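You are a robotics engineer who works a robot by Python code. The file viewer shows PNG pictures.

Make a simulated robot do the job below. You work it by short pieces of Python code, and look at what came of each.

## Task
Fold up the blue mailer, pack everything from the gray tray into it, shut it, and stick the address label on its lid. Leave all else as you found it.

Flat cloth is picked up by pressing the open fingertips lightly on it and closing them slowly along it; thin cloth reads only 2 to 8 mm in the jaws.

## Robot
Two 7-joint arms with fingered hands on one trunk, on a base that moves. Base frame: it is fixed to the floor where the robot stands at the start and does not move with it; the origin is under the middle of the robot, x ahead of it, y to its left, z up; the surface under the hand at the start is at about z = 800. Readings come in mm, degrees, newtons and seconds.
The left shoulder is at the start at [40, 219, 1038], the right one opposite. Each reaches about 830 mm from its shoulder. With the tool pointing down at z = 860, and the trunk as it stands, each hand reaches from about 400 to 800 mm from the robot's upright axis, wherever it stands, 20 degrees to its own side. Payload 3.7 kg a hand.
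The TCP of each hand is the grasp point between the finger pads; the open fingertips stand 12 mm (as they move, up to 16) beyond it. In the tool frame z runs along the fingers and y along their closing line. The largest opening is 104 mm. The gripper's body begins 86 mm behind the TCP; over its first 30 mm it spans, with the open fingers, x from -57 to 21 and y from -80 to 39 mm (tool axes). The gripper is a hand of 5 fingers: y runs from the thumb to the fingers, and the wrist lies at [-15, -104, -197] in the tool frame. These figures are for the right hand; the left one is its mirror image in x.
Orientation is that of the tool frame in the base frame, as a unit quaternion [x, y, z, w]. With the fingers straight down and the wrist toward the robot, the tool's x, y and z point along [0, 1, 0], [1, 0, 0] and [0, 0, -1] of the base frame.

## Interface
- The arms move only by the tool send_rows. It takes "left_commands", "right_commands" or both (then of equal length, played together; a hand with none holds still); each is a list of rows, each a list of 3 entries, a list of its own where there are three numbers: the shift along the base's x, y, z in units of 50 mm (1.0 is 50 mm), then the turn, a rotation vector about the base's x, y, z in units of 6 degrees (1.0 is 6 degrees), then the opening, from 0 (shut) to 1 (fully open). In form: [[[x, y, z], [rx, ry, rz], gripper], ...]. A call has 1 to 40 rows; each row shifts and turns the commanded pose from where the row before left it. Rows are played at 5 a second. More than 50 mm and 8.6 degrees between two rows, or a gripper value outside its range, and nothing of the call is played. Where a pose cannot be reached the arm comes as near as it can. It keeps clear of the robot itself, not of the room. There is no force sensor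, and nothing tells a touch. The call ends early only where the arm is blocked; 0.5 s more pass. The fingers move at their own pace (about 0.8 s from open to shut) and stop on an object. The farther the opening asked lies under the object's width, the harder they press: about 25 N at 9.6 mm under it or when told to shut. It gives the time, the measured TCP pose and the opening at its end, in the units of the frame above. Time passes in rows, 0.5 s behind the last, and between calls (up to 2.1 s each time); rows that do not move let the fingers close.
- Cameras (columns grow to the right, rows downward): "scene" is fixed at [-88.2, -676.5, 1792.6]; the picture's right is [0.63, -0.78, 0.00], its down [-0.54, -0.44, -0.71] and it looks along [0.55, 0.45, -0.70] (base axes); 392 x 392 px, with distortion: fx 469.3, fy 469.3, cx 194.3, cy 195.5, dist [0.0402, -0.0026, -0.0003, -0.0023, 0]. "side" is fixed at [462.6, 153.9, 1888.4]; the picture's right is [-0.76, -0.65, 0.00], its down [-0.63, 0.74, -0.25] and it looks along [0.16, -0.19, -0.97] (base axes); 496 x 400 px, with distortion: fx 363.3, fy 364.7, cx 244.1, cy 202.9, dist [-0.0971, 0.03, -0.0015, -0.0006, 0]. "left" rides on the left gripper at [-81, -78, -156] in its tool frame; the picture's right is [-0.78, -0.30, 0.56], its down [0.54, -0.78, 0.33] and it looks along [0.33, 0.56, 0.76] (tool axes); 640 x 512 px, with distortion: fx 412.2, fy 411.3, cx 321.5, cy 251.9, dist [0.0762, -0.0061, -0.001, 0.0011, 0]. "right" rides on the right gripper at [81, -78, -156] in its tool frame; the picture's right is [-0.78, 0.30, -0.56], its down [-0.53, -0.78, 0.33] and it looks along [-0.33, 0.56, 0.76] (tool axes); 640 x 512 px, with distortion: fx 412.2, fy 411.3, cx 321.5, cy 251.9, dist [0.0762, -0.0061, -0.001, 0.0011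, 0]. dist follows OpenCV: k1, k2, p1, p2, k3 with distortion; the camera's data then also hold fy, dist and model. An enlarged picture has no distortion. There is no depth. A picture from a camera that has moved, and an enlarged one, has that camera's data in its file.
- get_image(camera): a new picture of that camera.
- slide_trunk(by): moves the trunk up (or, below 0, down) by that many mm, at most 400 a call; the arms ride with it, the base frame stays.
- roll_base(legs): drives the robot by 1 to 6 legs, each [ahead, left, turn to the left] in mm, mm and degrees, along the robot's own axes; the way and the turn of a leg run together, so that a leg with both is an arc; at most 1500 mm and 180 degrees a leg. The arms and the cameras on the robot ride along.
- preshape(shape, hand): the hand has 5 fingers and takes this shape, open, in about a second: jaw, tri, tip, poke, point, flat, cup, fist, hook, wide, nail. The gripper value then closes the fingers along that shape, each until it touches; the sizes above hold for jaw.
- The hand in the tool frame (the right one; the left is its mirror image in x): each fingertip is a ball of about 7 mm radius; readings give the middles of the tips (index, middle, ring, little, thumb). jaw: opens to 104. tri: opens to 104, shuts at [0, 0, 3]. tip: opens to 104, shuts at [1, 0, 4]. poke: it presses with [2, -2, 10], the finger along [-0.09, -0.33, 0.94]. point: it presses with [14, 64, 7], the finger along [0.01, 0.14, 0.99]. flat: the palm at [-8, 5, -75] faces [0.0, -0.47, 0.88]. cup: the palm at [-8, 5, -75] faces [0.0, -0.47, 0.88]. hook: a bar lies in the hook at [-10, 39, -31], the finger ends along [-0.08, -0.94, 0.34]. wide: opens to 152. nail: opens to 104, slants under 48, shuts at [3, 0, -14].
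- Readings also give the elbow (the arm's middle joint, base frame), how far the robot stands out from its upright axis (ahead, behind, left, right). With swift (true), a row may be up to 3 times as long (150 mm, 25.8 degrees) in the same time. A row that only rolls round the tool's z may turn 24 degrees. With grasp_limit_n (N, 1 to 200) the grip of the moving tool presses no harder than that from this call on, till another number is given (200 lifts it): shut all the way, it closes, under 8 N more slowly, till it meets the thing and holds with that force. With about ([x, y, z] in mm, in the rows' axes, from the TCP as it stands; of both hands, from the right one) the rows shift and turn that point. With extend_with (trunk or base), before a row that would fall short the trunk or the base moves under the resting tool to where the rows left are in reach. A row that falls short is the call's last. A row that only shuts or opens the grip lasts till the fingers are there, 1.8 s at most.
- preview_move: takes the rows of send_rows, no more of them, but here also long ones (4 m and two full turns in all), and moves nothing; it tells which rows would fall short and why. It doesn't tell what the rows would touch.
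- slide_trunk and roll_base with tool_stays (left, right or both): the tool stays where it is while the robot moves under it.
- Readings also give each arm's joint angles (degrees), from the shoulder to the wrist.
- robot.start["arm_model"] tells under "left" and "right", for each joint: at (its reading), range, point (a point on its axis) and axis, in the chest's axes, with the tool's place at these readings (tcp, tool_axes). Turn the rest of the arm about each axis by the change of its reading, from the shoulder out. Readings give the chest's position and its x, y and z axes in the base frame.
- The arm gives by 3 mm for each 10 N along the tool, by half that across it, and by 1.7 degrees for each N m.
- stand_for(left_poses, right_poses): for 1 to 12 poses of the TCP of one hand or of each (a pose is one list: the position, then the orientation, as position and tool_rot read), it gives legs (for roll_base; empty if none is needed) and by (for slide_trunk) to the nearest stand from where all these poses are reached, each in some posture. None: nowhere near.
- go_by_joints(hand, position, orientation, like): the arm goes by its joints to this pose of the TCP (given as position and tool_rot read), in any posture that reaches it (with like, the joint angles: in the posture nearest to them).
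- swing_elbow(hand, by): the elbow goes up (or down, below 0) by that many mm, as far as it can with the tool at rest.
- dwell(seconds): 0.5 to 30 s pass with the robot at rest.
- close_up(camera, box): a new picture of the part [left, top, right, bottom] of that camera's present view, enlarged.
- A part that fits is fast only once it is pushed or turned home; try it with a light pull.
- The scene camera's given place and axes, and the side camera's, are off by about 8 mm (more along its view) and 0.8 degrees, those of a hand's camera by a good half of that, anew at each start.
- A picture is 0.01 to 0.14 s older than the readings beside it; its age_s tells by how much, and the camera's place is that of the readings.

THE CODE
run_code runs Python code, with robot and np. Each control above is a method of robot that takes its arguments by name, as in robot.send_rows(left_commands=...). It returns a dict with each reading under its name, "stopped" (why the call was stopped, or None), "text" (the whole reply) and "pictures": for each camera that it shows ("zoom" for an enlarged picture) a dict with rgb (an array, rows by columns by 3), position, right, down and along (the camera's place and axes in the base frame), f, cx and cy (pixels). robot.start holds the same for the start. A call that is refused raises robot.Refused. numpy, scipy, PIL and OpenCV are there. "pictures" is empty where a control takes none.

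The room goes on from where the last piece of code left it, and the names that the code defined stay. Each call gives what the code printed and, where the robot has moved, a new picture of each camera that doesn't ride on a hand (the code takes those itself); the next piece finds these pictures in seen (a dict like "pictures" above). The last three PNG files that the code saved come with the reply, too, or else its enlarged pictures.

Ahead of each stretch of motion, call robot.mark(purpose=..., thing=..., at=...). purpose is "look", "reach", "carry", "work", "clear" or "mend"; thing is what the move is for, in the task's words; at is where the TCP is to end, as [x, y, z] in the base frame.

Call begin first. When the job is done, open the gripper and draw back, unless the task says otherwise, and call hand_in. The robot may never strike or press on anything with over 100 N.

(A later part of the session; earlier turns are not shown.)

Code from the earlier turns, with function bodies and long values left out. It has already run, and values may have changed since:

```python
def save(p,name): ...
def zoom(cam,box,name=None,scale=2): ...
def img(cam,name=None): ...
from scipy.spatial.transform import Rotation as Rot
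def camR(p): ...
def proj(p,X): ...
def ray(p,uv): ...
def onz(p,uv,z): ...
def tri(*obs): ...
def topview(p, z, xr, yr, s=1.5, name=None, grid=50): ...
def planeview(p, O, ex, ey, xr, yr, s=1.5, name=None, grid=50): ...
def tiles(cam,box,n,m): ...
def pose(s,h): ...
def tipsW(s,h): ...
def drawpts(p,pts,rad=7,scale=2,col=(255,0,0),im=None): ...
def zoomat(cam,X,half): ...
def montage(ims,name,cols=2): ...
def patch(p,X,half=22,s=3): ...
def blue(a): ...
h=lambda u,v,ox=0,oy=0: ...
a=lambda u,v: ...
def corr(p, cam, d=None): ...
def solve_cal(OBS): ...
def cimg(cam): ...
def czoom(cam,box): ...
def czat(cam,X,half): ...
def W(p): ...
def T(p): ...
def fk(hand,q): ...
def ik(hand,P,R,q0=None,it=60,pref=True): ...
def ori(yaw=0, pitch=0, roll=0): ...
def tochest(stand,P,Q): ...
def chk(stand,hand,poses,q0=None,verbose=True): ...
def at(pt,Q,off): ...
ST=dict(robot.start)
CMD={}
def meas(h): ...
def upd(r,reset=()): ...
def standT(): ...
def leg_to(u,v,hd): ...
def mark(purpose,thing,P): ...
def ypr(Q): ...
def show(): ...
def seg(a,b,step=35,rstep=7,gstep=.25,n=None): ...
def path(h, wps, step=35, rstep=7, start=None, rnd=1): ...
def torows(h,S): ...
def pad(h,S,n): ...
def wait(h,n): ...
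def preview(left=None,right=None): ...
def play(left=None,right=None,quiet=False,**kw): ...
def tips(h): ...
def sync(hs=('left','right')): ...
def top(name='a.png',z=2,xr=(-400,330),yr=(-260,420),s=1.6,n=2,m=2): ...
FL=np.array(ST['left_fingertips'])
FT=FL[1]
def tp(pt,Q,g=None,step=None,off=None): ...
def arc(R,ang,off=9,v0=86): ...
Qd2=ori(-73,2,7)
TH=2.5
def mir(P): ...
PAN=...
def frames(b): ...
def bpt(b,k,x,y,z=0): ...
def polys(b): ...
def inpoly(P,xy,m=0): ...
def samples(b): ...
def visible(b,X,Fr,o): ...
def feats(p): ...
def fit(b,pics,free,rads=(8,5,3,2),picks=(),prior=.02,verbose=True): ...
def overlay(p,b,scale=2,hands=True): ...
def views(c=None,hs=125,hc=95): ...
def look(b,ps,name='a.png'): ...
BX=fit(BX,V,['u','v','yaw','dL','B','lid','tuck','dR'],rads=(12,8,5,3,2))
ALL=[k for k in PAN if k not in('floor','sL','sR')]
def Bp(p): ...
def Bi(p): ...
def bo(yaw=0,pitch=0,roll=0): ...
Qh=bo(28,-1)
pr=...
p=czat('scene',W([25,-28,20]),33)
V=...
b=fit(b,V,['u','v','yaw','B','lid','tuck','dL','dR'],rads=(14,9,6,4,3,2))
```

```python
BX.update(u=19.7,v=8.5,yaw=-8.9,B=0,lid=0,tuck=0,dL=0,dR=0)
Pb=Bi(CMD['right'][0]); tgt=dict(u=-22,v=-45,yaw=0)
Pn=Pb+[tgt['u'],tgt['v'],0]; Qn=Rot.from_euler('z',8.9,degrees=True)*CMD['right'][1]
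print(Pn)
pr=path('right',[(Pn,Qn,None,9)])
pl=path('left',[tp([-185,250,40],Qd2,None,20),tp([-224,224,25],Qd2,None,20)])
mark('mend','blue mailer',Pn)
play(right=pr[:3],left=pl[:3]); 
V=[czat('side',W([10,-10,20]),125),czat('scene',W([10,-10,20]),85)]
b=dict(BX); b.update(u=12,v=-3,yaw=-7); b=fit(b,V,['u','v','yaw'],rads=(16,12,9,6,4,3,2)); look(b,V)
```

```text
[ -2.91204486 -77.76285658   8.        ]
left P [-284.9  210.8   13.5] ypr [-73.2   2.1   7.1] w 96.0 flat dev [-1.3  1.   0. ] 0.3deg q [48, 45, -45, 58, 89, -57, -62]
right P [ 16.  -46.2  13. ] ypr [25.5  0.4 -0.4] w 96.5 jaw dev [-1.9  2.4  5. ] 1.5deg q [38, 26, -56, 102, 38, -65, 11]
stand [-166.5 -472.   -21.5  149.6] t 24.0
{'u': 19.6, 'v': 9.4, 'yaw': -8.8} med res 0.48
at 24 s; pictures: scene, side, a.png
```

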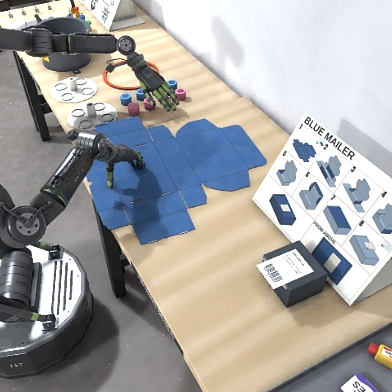

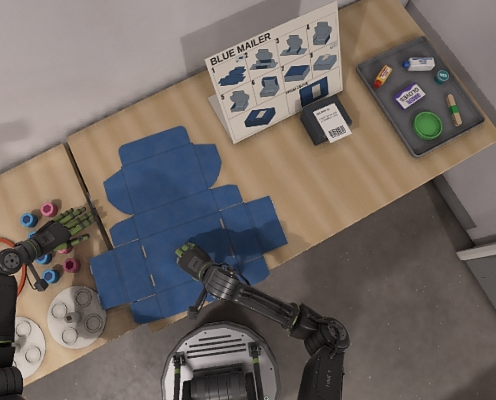

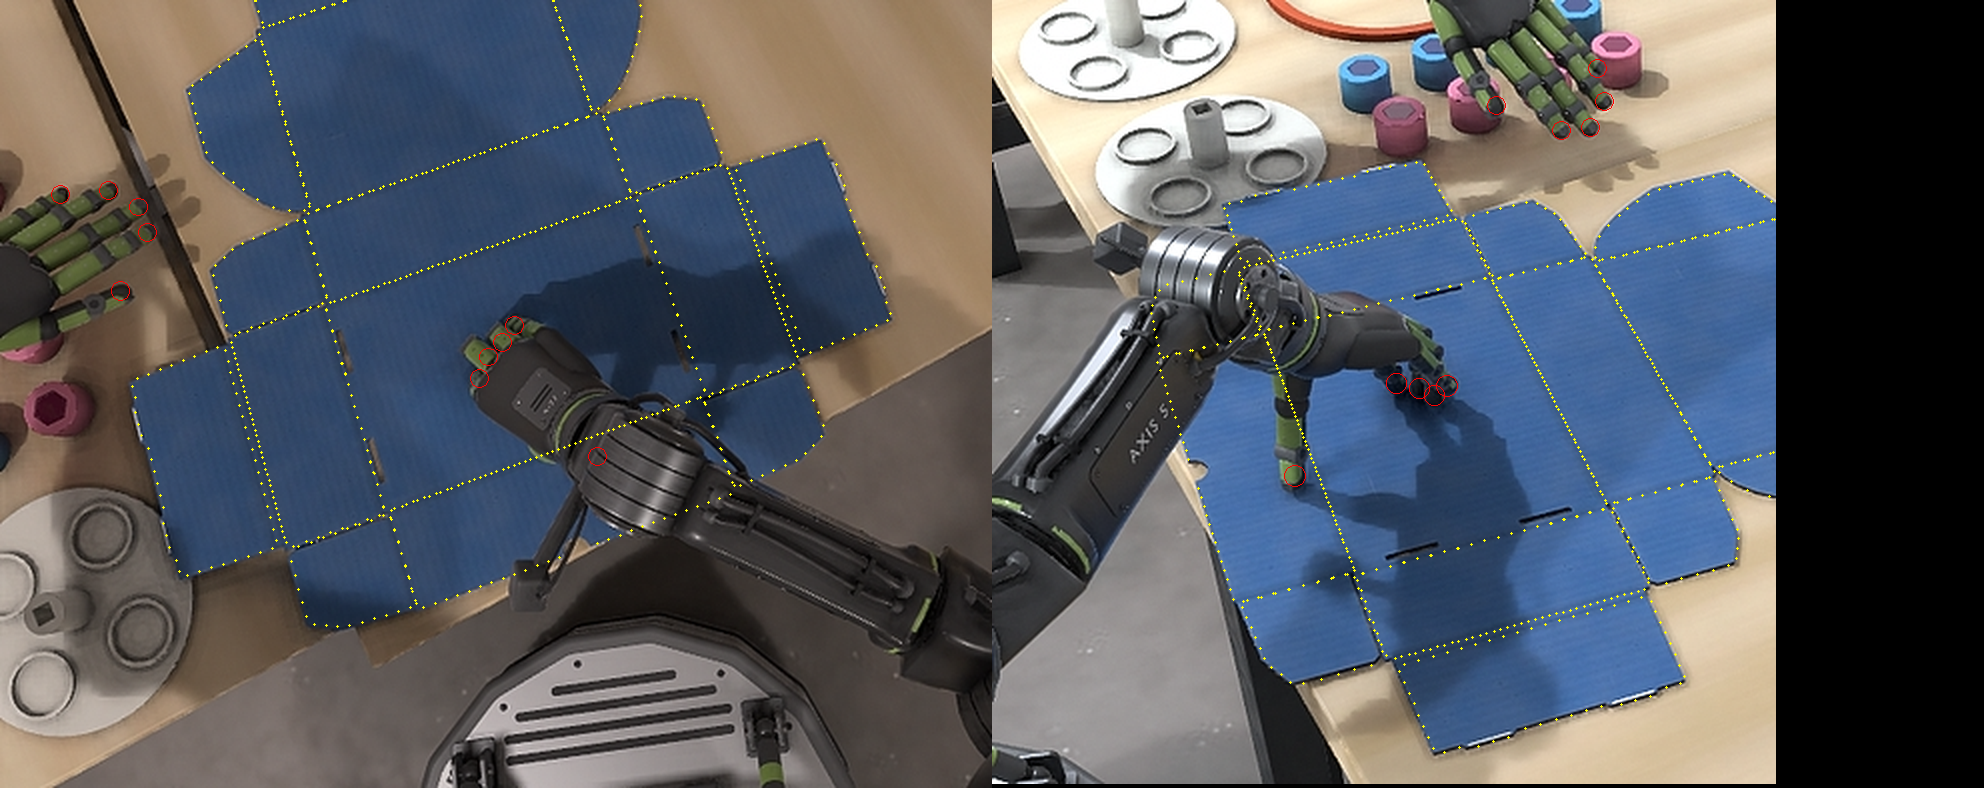

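```python
BX.update(u=19.6,v=9.2,yaw=-8.85)
IR=np.array([6,58.5,3.7])
def Bq(b,p): return Rot.from_euler('z',b['yaw'],degrees=True).apply(np.array(p,float))+[b['u'],b['v'],0]
Qr=ori(8,-14,-14); Ql=ori(-62,-7,-3)
pr=path('right',[(CMD['right'][0]+[15,10,25],None,1,25),tp(Bp([215,95,38]),Qr,1,None,IR),tp(Bp([222,96,18]),Qr,1,20,IR),tp(Bp([221,95,6]),Qr,1,6,IR)])
pl=path('left',[tp(Bp([-163,172,30]),Ql),tp(Bp([-162,171,6.5]),Ql,None,8)])
preview(left=pl,right=pr)
mark('mend','blue mailer',pr[-1][0])
play(left=pl,right=pr); print(Bi(tips('right')).round(1));print(Bi(tips('left')).round(1))
V=[czat('scene',W(Bp([220,95,10])),33),czat('scene',W(Bp([-160,170,10])),33)]; look(BX,V)
```

```text
preview 14 every row is in reach
left fingertips at the last pose, as now bent (base frame): [[876.0, 234.0, 815.0], [898.0, 231.0, 804.0], [921.0, 238.0, 812.0], [939.0, 266.0, 821.0], [845.0, 267.0, 844.0]]
right fingertips at the last pose, as now bent (base frame): [[639.0, -65.0, 807.0], [640.0, -82.0, 811.0], [634.0, -96.0, 817.0], [634.0, -107.0, 840.0], [534.0, -39.0, 836.0]]
left P [-204.   144.1    2.7] ypr [-62.2  -6.9  -2.8] w 96.0 flat dev [-0.2  2.   1. ] 0.2deg q [50, 42, -54, 72, 74, -60, -23]
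right P [262.5  13.9  22.4] ypr [  7.9 -13.5 -14.1] w 99.1 jaw dev [ 0.6 -0.  -2.3] 0.5deg q [53, 28, -53, 71, 40, -71, 1]
stand [-166.6 -472.   -21.5  151.5] t 27.3
[[221.6  95.8   4.3]
 [237.3 101.3   7.9]
 [251.  105.3  15.4]
 [260.8 111.6  37.8]
 [253.3 -14.3  34. ]]
[[-155.7  148.6   15.9]
 [-162.9  171.8    7.6]
 [-182.   185.7   13. ]
 [-212.8  189.2   24.1]
 [-169.8  106.6   45.5]]
at 27 s; pictures: scene, side, a.png
```

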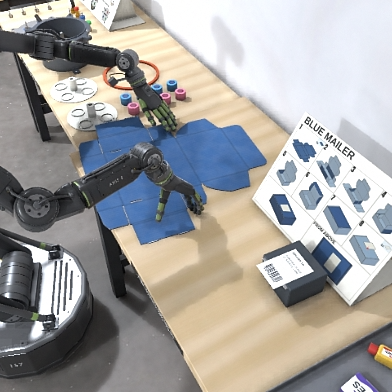

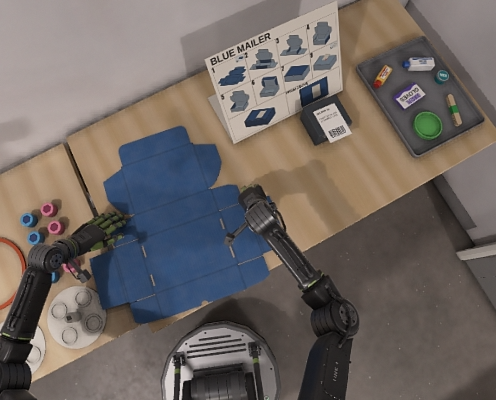

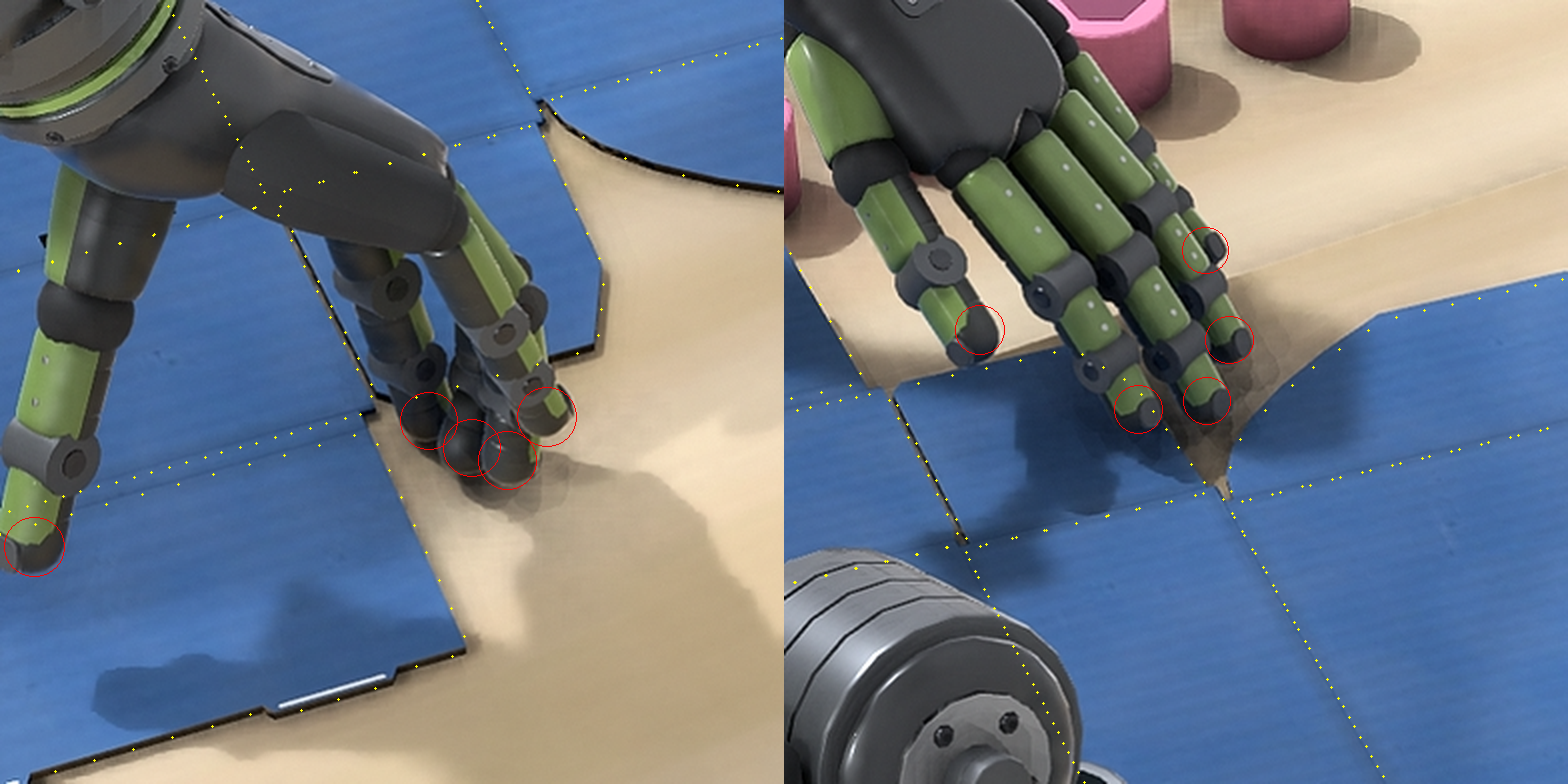

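```python
sync()
b0=dict(BX); b1=dict(BX); b1.update(u=-22,v=-45,yaw=0)
wl=[];wr=[]
for t in np.linspace(0,1,11):
    b={k:b0[k]+(b1[k]-b0[k])*t for k in('u','v','yaw')}
    wr.append(tp(Bq(b,[216,88,5.5]),Qr,1,12,IR)); wl.append(tp(Bq(b,[-158,164.5,4.8]),Ql,None,12))
pr=path('right',wr);pl=path('left',wl); print(len(pr),len(pl))
mark('mend','blue mailer',pr[-1][0])
play(left=pl,right=pr)
V=[czat('side',W([-20,30,20]),135),czat('scene',W([-20,30,20]),100)]
b=fit(b1,V,['u','v','yaw'],rads=(12,9,6,4,3,2)); look(b,V); print(tips('right').round(1),tips('left').round(1))
```

```text
left sync [-0.6 -0.1  0.3]
right sync [-0.6  0.   0.2]
11 11
left P [-269.6   57.8    2. ] ypr [-62.2  -6.6  -3. ] w 96.0 flat dev [ 0.1 -0.7  2. ] 0.4deg q [36, 60, -51, 97, 75, -54, -15]
right P [202.9 -11.9  24.8] ypr [  7.7 -13.3 -14.1] w 101.6 jaw dev [-0.4  0.2  0.6] 0.7deg q [50, 29, -55, 84, 36, -77, 12]
stand [-166.6 -472.   -21.5  150.3] t 29.9
{'u': -22.9, 'v': -40.0, 'yaw': -2.3} med res 0.46
[[194.7  36.3   7.5]
 [210.2  47.   10.5]
 [224.3  48.8  18. ]
 [235.   53.4  40.4]
 [207.9 -69.8  36.3]] [[-177.    93.7   15.8]
 [-178.7  117.8    9.2]
 [-197.4  134.4   12.8]
 [-227.3  142.6   23.7]
 [-197.6   54.3   45.3]]
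at 30 s; pictures: scene, side, a.png
```

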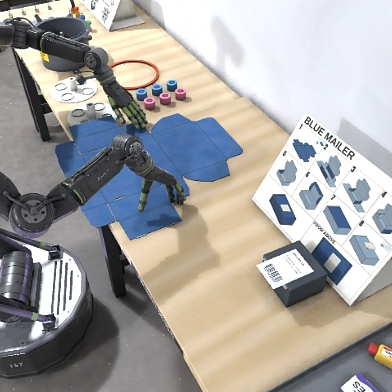

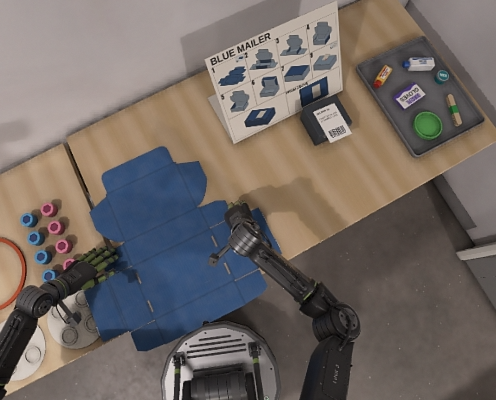

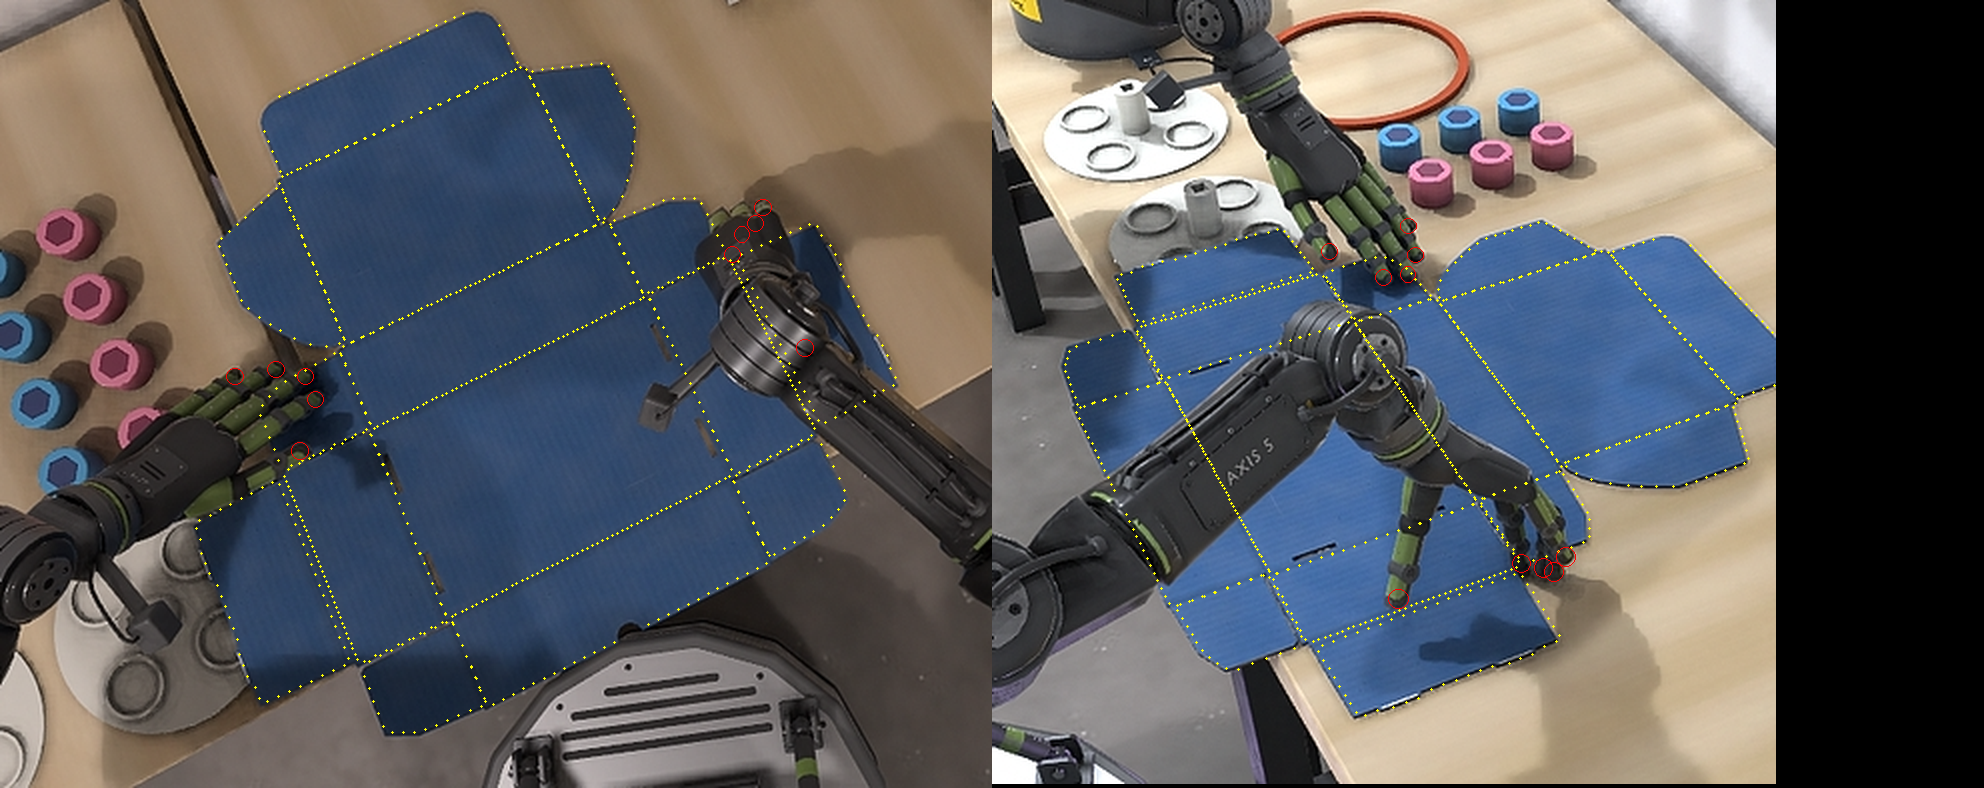

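```python
BX.update(u=-22.9,v=-40.0,yaw=-2.3)
def chain(pts,rs,n=5):
    out=[]
    for (a_,b_),(r0,r1) in zip(zip(pts,pts[1:]),zip(rs,rs[1:])):
        for t in np.linspace(0,1,n): out.append(list(np.array(a_,float)*(1-t)+np.array(b_,float)*t)+[r0*(1-t)+r1*t])
    return out
def handmodel(hand,shape,g=1.0):
    # right-hand coordinates, mirrored for the left
    parts={}
    MCP=[(12,22,-66),(-8,28,-64),(-28,22,-65),(-46,12,-68)]
    if shape=='flat':
        tps=[(11.1,90.5,-18.2),(-9.5,102.3,-15.3),(-31.8,92,-17.3),(-53,69.5,-30)]
        for nm,m,t in zip(('index','middle','ring','little'),MCP,tps): parts[nm]=chain([m,t],[9.5,7],12)
        parts['thumb']=chain([(22,-28,-95),(41,8,-68),(46.6,52.4,-45)],[16,11,8],7)
    else:
        y=7+52*g
        tps=[(6,y,4),(-11,y,4),(-28,y+1,0),(-43,10+47*g,-12-7*g)]
        pip=[(9,38+14*g,-30),(-9,48+14*g,-32),(-28,41+14*g,-31),(-45,27+18*g,-42)]
        for nm,m,pp,t in zip(('index','middle','ring','little'),MCP,pip,tps): parts[nm]=chain([m,pp,t],[9.5,9.5,7],7)
        parts['thumb']=chain([(8,-28,-92),(4,-27-14*g,-48),(0,-8-52*g,3)],[20,13,8],8)
    parts['palm']=sum([chain([(x0,-40,-115),(x1,20,-70)],[20,14],6) for x0,x1 in((2,10),(-15,-14),(-32,-38))],[])
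    parts['wrist']=chain([(-15,-58,-136),(-15,-104,-197)],[37,55],4)
    parts['cam']=chain([(20,-78,-160),(92,-82,-163)],[8,10],6)+[[90,-83,-165,21]]
    S=np.array(sum(parts.values(),[]),float); N=np.array(sum([[k]*len(v) for k,v in parts.items()],[]))
    if hand=='left': S[:,0]*=-1
    return S,N
def polydist(P,xy):
    P=np.array(P,float); A=P[None];Bv=np.roll(P,-1,0)[None]-A; d=xy[:,None]-A
    t=np.clip((d*Bv).sum(2)/(Bv*Bv).sum(2),0,1); e=np.linalg.norm(d-t[...,None]*Bv,axis=2).min(1)
    return np.where(inpoly(P,xy),0,e)
CYL=[(u,v,21,11.5) for u in(-318.3,-390) for v in(141.3,207.5,273.5,339.5)]+[(-370.6,-3.6,15,32.5),(-370.6,-3.6,90,-11)]
def clear(hm,P,Q,b=None,thr=12,env=True):
    S,N=hm; X=P+Q.apply(S[:,:3]); r=S[:,3]; out=[]
    def add(nm,d,side=None):
        for k in dict.fromkeys(N[d<thr]):
            i=np.where(N==k)[0]; j=i[d[i].argmin()]; out.append('%s/%s%s %.0f'%(k,nm,'' if side is None else '+' if side[j]>0 else '-',d[j]))
    if b is not None:
        for k,(R,t) in frames(b).items():
            L=(X-t)@R; add(k,np.hypot(polydist(PAN[k][1],L[:,:2]),L[:,2])-r-TH/2,L[:,2])
    if env:
        d=np.min([np.hypot(np.maximum(np.hypot(X[:,0]-u,X[:,1]-v)-R_,0),np.maximum(X[:,2]-z,0)) for u,v,R_,z in CYL],0)-r; add('cyl',d)
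        add('table',np.linalg.norm(np.c_[np.maximum(-178-X[:,0],0),np.maximum(-158-X[:,1],0),np.maximum(X[:,2],0)],axis=1)-r)
        add('table2',np.linalg.norm(np.c_[np.maximum(X[:,0]+200,0),np.maximum(-114-X[:,1],0),np.maximum(X[:,2]+19.5,0)],axis=1)-r)
    return out
HF=handmodel('left','flat')
ins=[([-216,232,30],(-72,0,3)),([-216,232,-9],(-73,0,6)),([-207,232,-11],(-75,1,7)),([-188,232,-10],(-75,3,7)),([-188,232,4],(-77,8,7)),([-183,232,14],(-78,12,7)),([-170,230,24],(-80,17,7)),([-140,228,28],(-82,20,7)),([-100,222,32],(-84,22,7))]
for pt,o in ins: print(pt,clear(HF,*at(pt,ori(*o),FT),None,25))
```

```text
[-216, 232, 30] []
[-216, 232, -9] ['index/cyl 21', 'middle/cyl 16', 'ring/cyl 14', 'little/cyl 16', 'thumb/cyl 13', 'palm/cyl 17', 'index/table2 1', 'middle/table2 0', 'ring/table2 4', 'little/table2 19', 'thumb/table2 23']
[-207, 232, -11] ['index/cyl 22', 'middle/cyl 17', 'ring/cyl 16', 'little/cyl 19', 'thumb/cyl 10', 'palm/cyl 14', 'index/table2 -2', 'middle/table2 -2', 'ring/table2 3', 'little/table2 17', 'thumb/table2 19']
[-188, 232, -10] ['ring/cyl 24', 'little/cyl 23', 'thumb/cyl 17', 'palm/cyl 21', 'index/table 12', 'middle/table 6', 'ring/table 22', 'index/table2 -1', 'middle/table2 3', 'ring/table2 3', 'little/table2 17', 'thumb/table2 18']
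[-188, 232, 4] ['thumb/cyl 18', 'palm/cyl 23', 'index/table 13', 'middle/table 6', 'ring/table 21', 'index/table2 11', 'middle/table2 14', 'ring/table2 16']
[-183, 232, 14] ['thumb/cyl 20', 'index/table 10', 'middle/table 6', 'ring/table 19', 'index/table2 21', 'ring/table2 25']
[-170, 230, 24] ['thumb/cyl 23', 'index/table 10', 'middle/table 13', 'ring/table 16']
[-140, 228, 28] ['index/table 13', 'middle/table 16', 'ring/table 18', 'little/table 25', 'thumb/table 22']
[-100, 222, 32] ['index/table 16', 'middle/table 20', 'ring/table 21', 'thumb/table 21']
at 30 s; pictures: none, as the robot has not moved
```

```python
print(FL, ST['left_fingertips'])
def flatmodel(hand):
    S,N=handmodel('right','flat'); MCP=[(12,22,-66),(-8,28,-64),(-28,22,-65),(-46,12,-68)]; F=FL*[-1,1,1]
    for nm,m,t in zip(('index','middle','ring','little'),MCP,F): S[N==nm]=chain([m,t],[9.5,7],12)
    S[N=='thumb']=chain([(22,-28,-95),(41,8,-68),F[4]],[16,11,8],7)
    if hand=='left': S[:,0]*=-1
    return S,N
HF=flatmodel('left')
for pt,o in ins: print(pt,clear(HF,*at(pt,ori(*o),FT),None,12))
```

```text
[[-11.5  97.  -25.7]
 [ 11.5 106.3 -18.5]
 [ 33.4  97.5 -23.9]
 [ 53.6  73.4 -32.5]
 [-38.9  56.8 -48.2]] [[-12.2, 96.4, -24.4], [10.2, 106.7, -20.1], [33.4, 97.5, -23.9], [54.0, 73.6, -33.2], [-38.9, 56.8, -48.2]]
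[-216, 232, 30] []
[-216, 232, -9] ['index/table2 8', 'middle/table2 4', 'ring/table2 11']
[-207, 232, -11] ['thumb/cyl 10', 'index/table2 6', 'middle/table2 1', 'ring/table2 9']
[-188, 232, -10] ['index/table 6', 'middle/table 3', 'index/table2 9', 'middle/table2 7', 'ring/table2 10']
[-188, 232, 4] ['index/table 9', 'middle/table 4']
[-183, 232, 14] ['middle/table 8']
[-170, 230, 24] []
[-140, 228, 28] []
[-100, 222, 32] []
at 30 s; pictures: none, as the robot has not moved
```

```python
def gap(hm,P,Q,b,ks,side=-1):
    # smallest signed gap of the hand to the panels ks, from the given side (-1 = outer/under side)
    S,N=hm; X=P+Q.apply(S[:,:3]); Fr=frames(b); best=1e9
    for k in ks:
        R,t=Fr[k]; L=(X-t)@R; e=polydist(PAN[k][1],L[:,:2]); r=S[:,3]+TH/2; m=e<r
        if m.any(): best=min(best,(side*L[m,2]-np.sqrt(r[m]**2-e[m]**2)).min())
    return best
def touch(hm,b,k,xy,Q,off,ks=None,side=-1,extra=0):
    R,t=frames(b)[k]; P=bpt(b,k,xy[0],xy[1],side*8.25)-Q.apply(off)
    g=gap(hm,P,Q,b,ks or [k],side); return P+R[:,2]*side*(extra-g)
sw=[]
for ang,uu,R_,o in ((12,-75,175,(-84,22,7)),(25,-65,150,(-88,20,14)),(40,-60,130,(-92,18,22)),(55,-60,120,(-96,15,25)),(70,-60,115,(-100,12,25)),(90,-60,112,(-100,10,25)),(110,-60,110,(-100,10,25)),(125,-60,110,(-100,10,25))):
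    b=dict(BX); b.update(B=ang,dL=15); Q=bo(*o)
    P=touch(HF,b,'lid',(uu,86+R_),Q,FT,['B','lid']); sw.append((P,Q))
    print(ang,(P+Q.apply(FT)).round(0),clear(HF,P,Q,b,8))
chk(standT(),'left',[(i,s) for i,s in enumerate(sw)],q0=ST['left_joint angles'])
HJ=handmodel('right','jaw',.95)
for ang in (110,120,130):
    b=dict(BX); b.update(B=ang); print(ang,clear(HJ,Bp([25,-28,13]),bo(28,0),b,15,False))
```

```text
12 [-87. 225.  16.] ['index/lid- 3', 'middle/lid- 5', 'ring/lid- 8', 'thumb/lid- -0', 'index/dL- 3', 'middle/dL- 5', 'ring/dL- 8', 'thumb/dL- -0', 'palm/dL- -1']
25 [-78. 197.  37.] ['index/lid- 6', 'thumb/lid- 0', 'index/dL- 6', 'thumb/dL- 0', 'palm/dL- 0']
40 [-74. 171.  57.] ['thumb/B- 4', 'index/lid- 8', 'thumb/lid- 0', 'thumb/eBL- 5', 'index/dL- 8', 'thumb/dL- 0', 'palm/dL- 3']
55 [-75. 152.  75.] ['thumb/B- 4', 'thumb/lid- -0', 'thumb/eBL- 6', 'thumb/dL- 0']
70 [-76. 133.  93.] ['thumb/lid- -0', 'thumb/dL- 0']
90 [-77. 102. 113.] ['thumb/lid- -0', 'thumb/dL- -0']
110 [-79.  59. 122.] ['thumb/lid- 0', 'thumb/dL- 0']
125 [-80.  24. 118.] ['thumb/lid- 0', 'thumb/dL- 0']
left 0 err 17.5 margin 0 [  60.   18.  -26.    2.  100.  -69. -118.] elbow [ 311.  311. -135.] wrist [ 546.  407. -281.]
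left 1 err 1581.0 margin 0 [ 170.  -23.  -28.    2.   97. -115. -172.] elbow [ 70.  88. 288.] wrist [126. -23. 554.]
left 2 err 1557.2 margin 0 [ 170.  -23.  -26.    2.   98. -107. -172.] elbow [ 70.  88. 288.] wrist [126. -22. 554.]
left 3 err 1520.6 margin 0 [ 170.  -23.  -29.    2.   94.  -99. -172.] elbow [ 71.  87. 287.] wrist [126. -23. 554.]
left 4 err 1468.4 margin 0 [ 170.  -23.  -34.    2.   89.  -97. -172.] elbow [ 71.  86. 287.] wrist [126. -23. 554.]
left 5 err 1403.0 margin 0 [ 170.  -23.  -38.    2.   84. -101. -172.] elbow [ 72.  85. 286.] wrist [127. -24. 553.]
left 6 err 1349.0 margin 0 [ 170.  -23.  -38.    2.   83. -108. -172.] elbow [ 72.  85. 286.] wrist [127. -24. 553.]
left 7 err 1332.2 margin 0 [ 170.  -23.  -35.    2.   86. -114. -172.] elbow [ 72.  86. 287.] wrist [126. -24. 553.]
110 ['index/floor+ -0', 'middle/floor+ -0', 'ring/floor+ 4', 'thumb/floor+ -0', 'thumb/F+ 2']
120 ['index/floor+ -0', 'middle/floor+ -0', 'ring/floor+ 4', 'thumb/floor+ -0', 'thumb/F+ 2', 'ring/B+ 14', 'little/B+ 9', 'little/lid+ 9', 'palm/lid+ 12', 'wrist/tuck+ 12']
130 ['index/floor+ -0', 'middle/floor+ -0', 'ring/floor+ 4', 'thumb/floor+ -0', 'thumb/F+ 2', 'middle/B+ 4', 'ring/B+ 2', 'little/B+ -4', 'middle/lid+ 4', 'ring/lid+ 2', 'little/lid+ -4', 'palm/lid+ -8', 'wrist/lid+ -22', 'wrist/tuck+ -38', 'wrist/dR+ 3']
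at 30 s; pictures: none, as the robot has not moved
```

```python
Qh=bo(28,-1)
pr=path('right',[(CMD['right'][0]+[0,5,28],None,1,20),(Bp([60,-20,45]),Qh,.95,35),(Bp([25,-25,24]),Qh,.95,20),(Bp([25,-25,14]),None,None,5),(Bp([25,-25,7.5]),None,None,3.5)])
pl=path('left',[(CMD['left'][0]+[-2,6,25],None,None,20),tp([-216,232,40],ori(-70,0,3)),tp([-216,232,-8],ori(-72,0,6),None,14)])
ins=[([-207,232,-10],(-73,1,7),5),([-188,232,-10],(-73,3,7),7),([-188,232,4],(-73,8,7),7),([-184,232,18],(-73,12,7),8),([-170,231,30],(-73,16,7),10),([-135,228,36],(-74,19,7),12)]
pl2=path('left',[tp(pt,ori(*o),None,s) for pt,o,s in ins],start=pl[-1])
pl=pad('left',pl,len(pr))+pl2
rr=preview(left=pl,right=pr)
if 'every row' in rr['text']:
    mark('work','blue mailer',pl[-1][0]); play(left=pl,right=pr); print(tips('left').round(1))
    V=[czat('side',W([-20,110,20]),135),czat('scene',W([-20,110,20]),100)]
    b=dict(BX); b.update(B=8,dL=18); b=fit(b,V,['u','v','yaw','B','lid','dL'],rads=(12,9,6,4,3,2)); look(b,V)
```

```text
preview 29 every row is in reach
left fingertips at the last pose, as now bent (base frame): [[908.0, 250.0, 836.0], [929.0, 237.0, 838.0], [952.0, 244.0, 842.0], [975.0, 269.0, 845.0], [883.0, 297.0, 841.0]]
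right fingertips at the last pose, as now bent (base frame): [[657.0, 227.0, 802.0], [667.0, 211.0, 803.0], [668.0, 195.0, 806.0], [667.0, 179.0, 826.0], [548.0, 213.0, 806.0]]
left P [-223.3  197.9  -16.7] ypr [-73.7  19.2   6.9] w 96.0 flat dev [1.1 0.8 0.4] 0.4deg q [40, 38, -37, 54, 106, -49, -82]
right P [  1.6 -61.5  14.4] ypr [25.5  0.8 -0.8] w 96.7 jaw dev [0.5 4.5 6.9] 2.0deg q [36, 26, -57, 106, 35, -67, 14]
stand [-166.6 -472.   -21.5  149.8] t 36.2
[[-140.   204.1   34.3]
 [-134.8  227.5   37.8]
 [-150.   247.1   41.6]
 [-180.4  260.1   45.6]
 [-174.1  164.1   42.4]]
{'u': -20.6, 'v': -39.8, 'yaw': -6.1, 'B': 10.4, 'lid': 3.4, 'dL': 32.9} med res 0.39
at 36 s; pictures: scene, side, a.png
```

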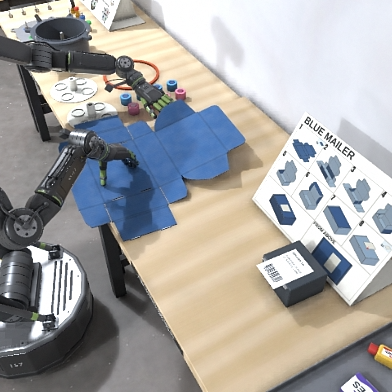

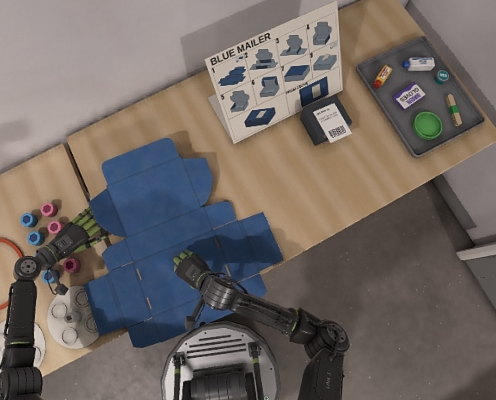

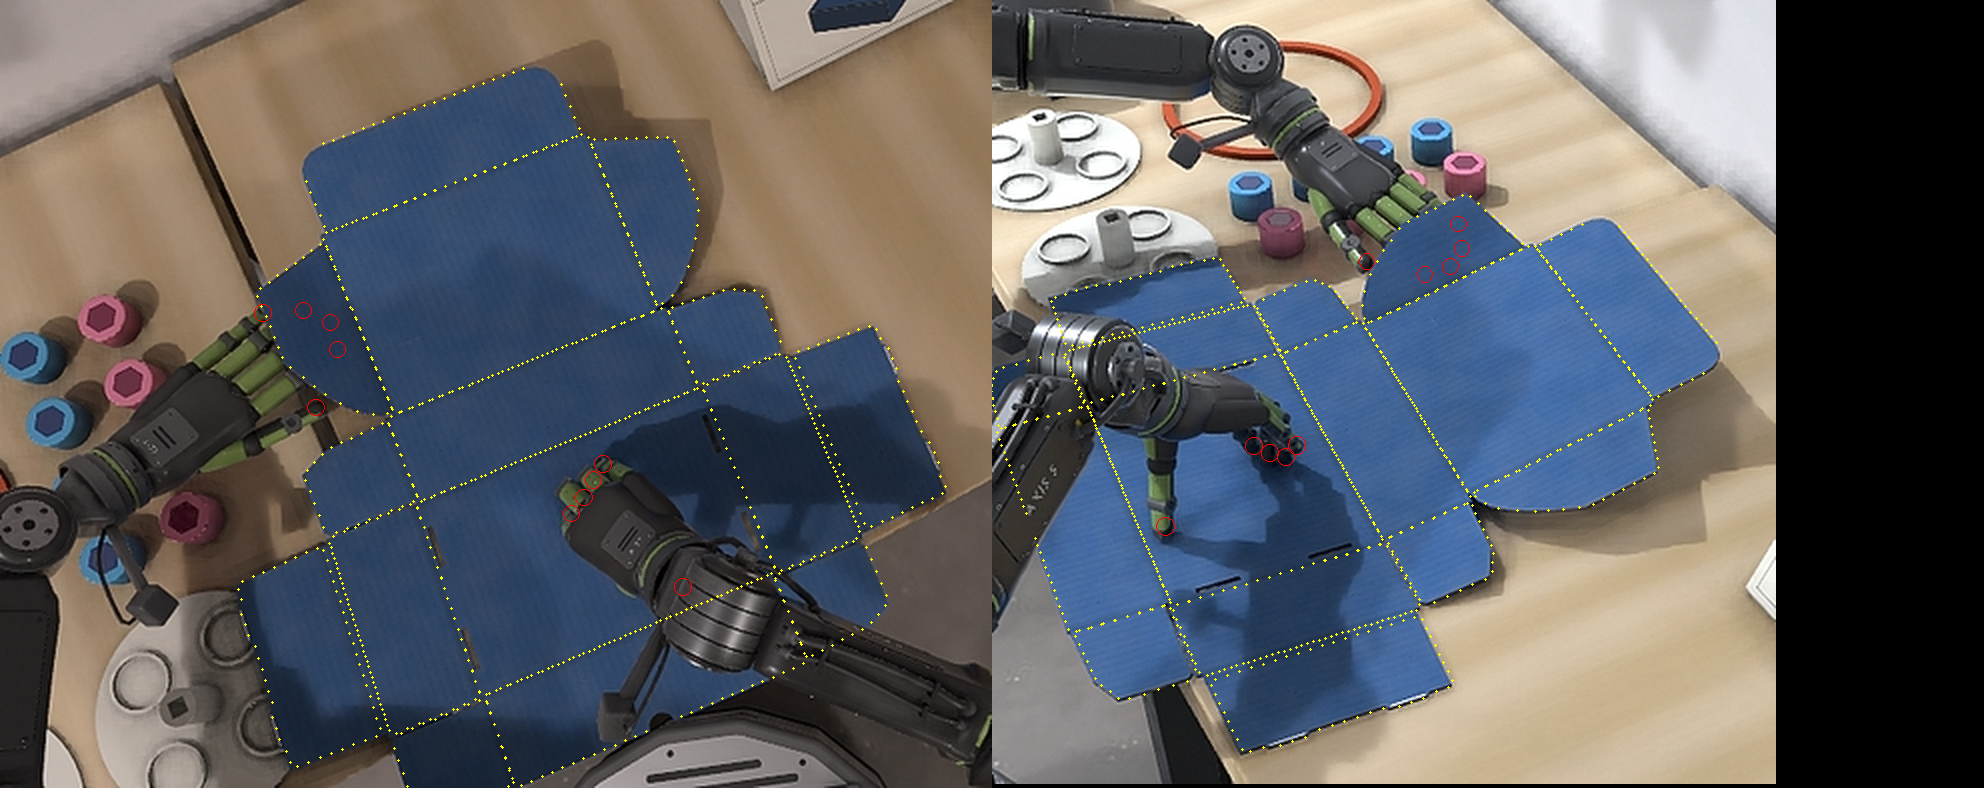

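```python
Lc=cimg('left')
b=fit(b,V+[Lc],['u','v','yaw','B','lid','dL'],rads=(3,2)); BX.update(b)
print(clear(HF,*meas('left'),BX,15)); print(Bi(tips('left')).round(0))
p1=czat('side',W([-170,215,40]),42); p2=czat('scene',W([-170,215,40]),33); look(BX,[p1,p2,Lc])
```

```text
{'u': -20.5, 'v': -39.8, 'yaw': -6.2, 'B': 10.9, 'lid': 2.8, 'dL': 33.3} med res 0.39
['index/lid+ 14', 'middle/lid- 12', 'index/dL- -1', 'middle/dL- 4', 'ring/dL- 13', 'thumb/dL- 7']
[[-145.  230.   34.]
 [-142.  253.   38.]
 [-160.  271.   42.]
 [-191.  281.   46.]
 [-175.  186.   42.]]
at 36 s; pictures: a.png
```

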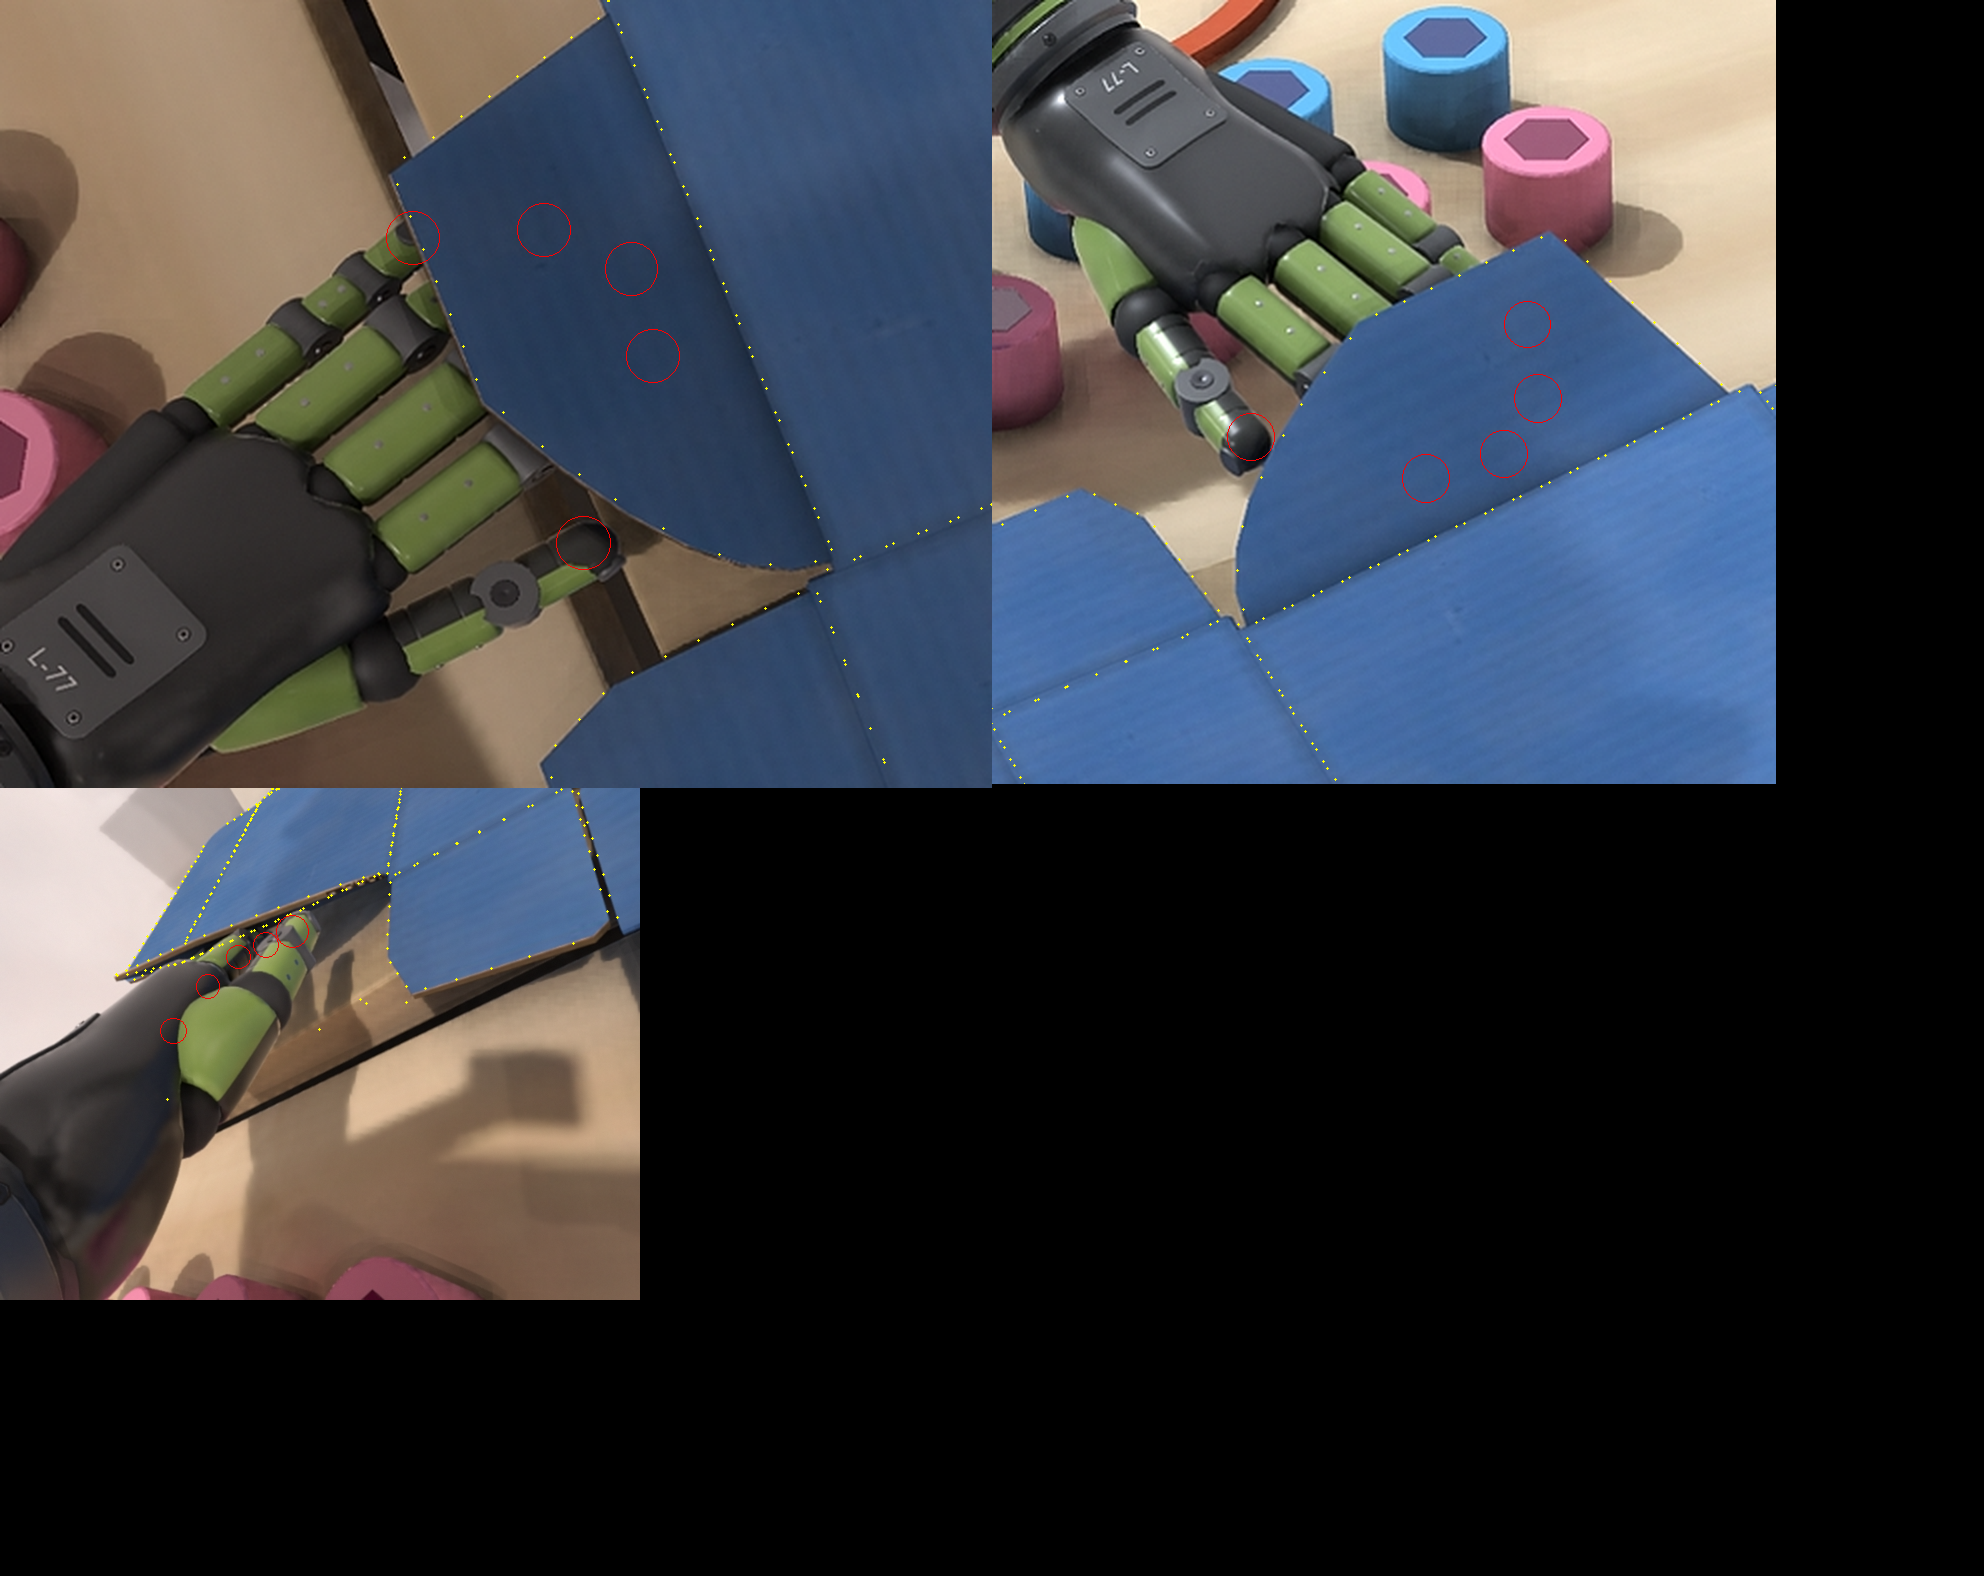

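```python
FI=FL[0]
def solveB(hm,P,Q,b):
    lo,hi=0,135
    for a_ in np.arange(135,-1,-1.):
        bb=dict(b);bb['B']=a_
        if gap(hm,P,Q,bb,['B','lid','dL'])<0: return bb
    return bb
sw=[]
for ang,xy,o in ((15,(-146,236),(-76,21,17)),(20,(-132,238),(-80,22,24)),(26,(-112,236),(-83,22,28)),(34,(-90,230),(-87,20,30)),(45,(-75,222),(-92,18,30)),(58,(-70,215),(-97,15,30)),(72,(-70,210),(-100,12,28)),(88,(-70,208),(-100,10,25))):
    b=dict(BX); b.update(B=ang,lid=2); Q=bo(*o)
    P=touch(HF,b,'dL' if xy[0]<-121 else 'lid',xy,Q,FI,['B','lid','dL']); sw.append((P,Q))
    print(ang,Bi(P+Q.apply(FI)).round(0),clear(HF,P,Q,b,12))
pl=path('left',[(P,Q,None,16) for P,Q in sw],rstep=5)
preview(left=pl)
```

```text
15 [-147.  228.   49.] ['middle/lid+ 12', 'index/dL- 0', 'middle/dL- 0', 'ring/dL- 6']
20 [-136.  229.   53.] ['index/lid- 6', 'middle/lid- 0', 'index/dL- 2', 'middle/dL- 0', 'ring/dL- 5']
26 [-112.  224.   60.] ['index/lid- 0', 'middle/lid- 2', 'ring/lid- 2', 'index/dL- 0', 'middle/dL- 2', 'ring/dL- 2', 'thumb/dL- 10']
34 [-90. 213.  71.] ['index/lid- 1', 'middle/lid- 3', 'ring/lid- 7', 'thumb/lid- 4', 'index/dL- 1', 'middle/dL- 3', 'ring/dL- 7', 'thumb/dL- 1']
45 [-75. 199.  82.] ['index/lid- 8', 'thumb/lid- -0', 'index/dL- 8', 'thumb/dL- 0']
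58 [-70. 177.  98.] ['thumb/lid- 0', 'thumb/dL- 1']
72 [-70. 152. 111.] ['thumb/lid- -0', 'thumb/dL- 0']
88 [-70. 121. 123.] ['thumb/lid- -0', 'thumb/dL- 1']
preview 18 every row is in reach
left fingertips at the last pose, as now bent (base frame): [[781.0, 233.0, 922.0], [790.0, 213.0, 930.0], [811.0, 207.0, 942.0], [840.0, 217.0, 956.0], [780.0, 287.0, 925.0]]
at 36 s; pictures: scene, side
```

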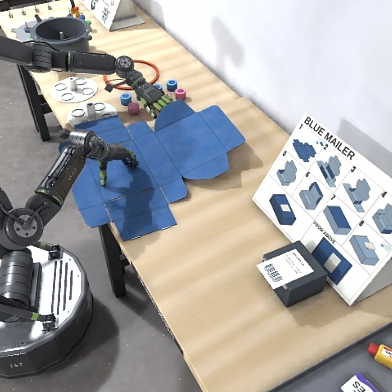

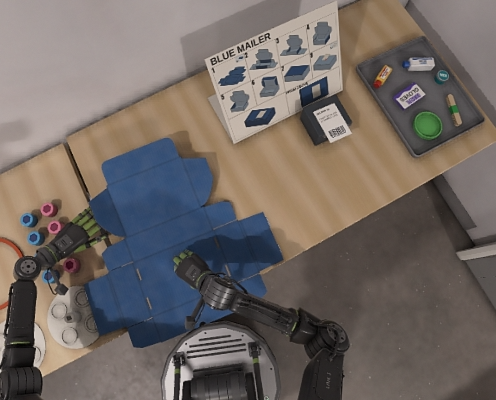

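```python
pl=path('left',[(P,Q,None,16) for P,Q in sw[:5]],rstep=5)
mark('work','blue mailer',pl[-1][0]); play(left=pl)
V=[czat('side',W([-20,110,60]),135),czat('scene',W([-20,110,60]),100)]
b=dict(BX); b.update(B=42,lid=4,dL=28); b=fit(b,V,['u','v','yaw','B','lid','dL'],rads=(16,12,9,6,4,3,2)); look(b,V)
```

```text
left P [-151.4  215.9   41.3] ypr [-98.1  18.1  29.9] w 96.0 flat dev [0.5 1.4 0.7] 0.2deg q [48, 32, -36, 51, 103, -58, -109]
right P [  1.9 -63.6  14. ] ypr [25.7  0.5 -0.8] w 95.8 jaw dev [0.9 2.4 6.5] 1.7deg q [36, 26, -57, 106, 35, -67, 14]
stand [-166.4 -472.1  -21.5  149.8] t 39.0
{'u': -18.7, 'v': -42.8, 'yaw': -9.0, 'B': 45.3, 'lid': 6.7, 'dL': 16.7} med res 0.36
at 39 s; pictures: scene, side, a.png
```

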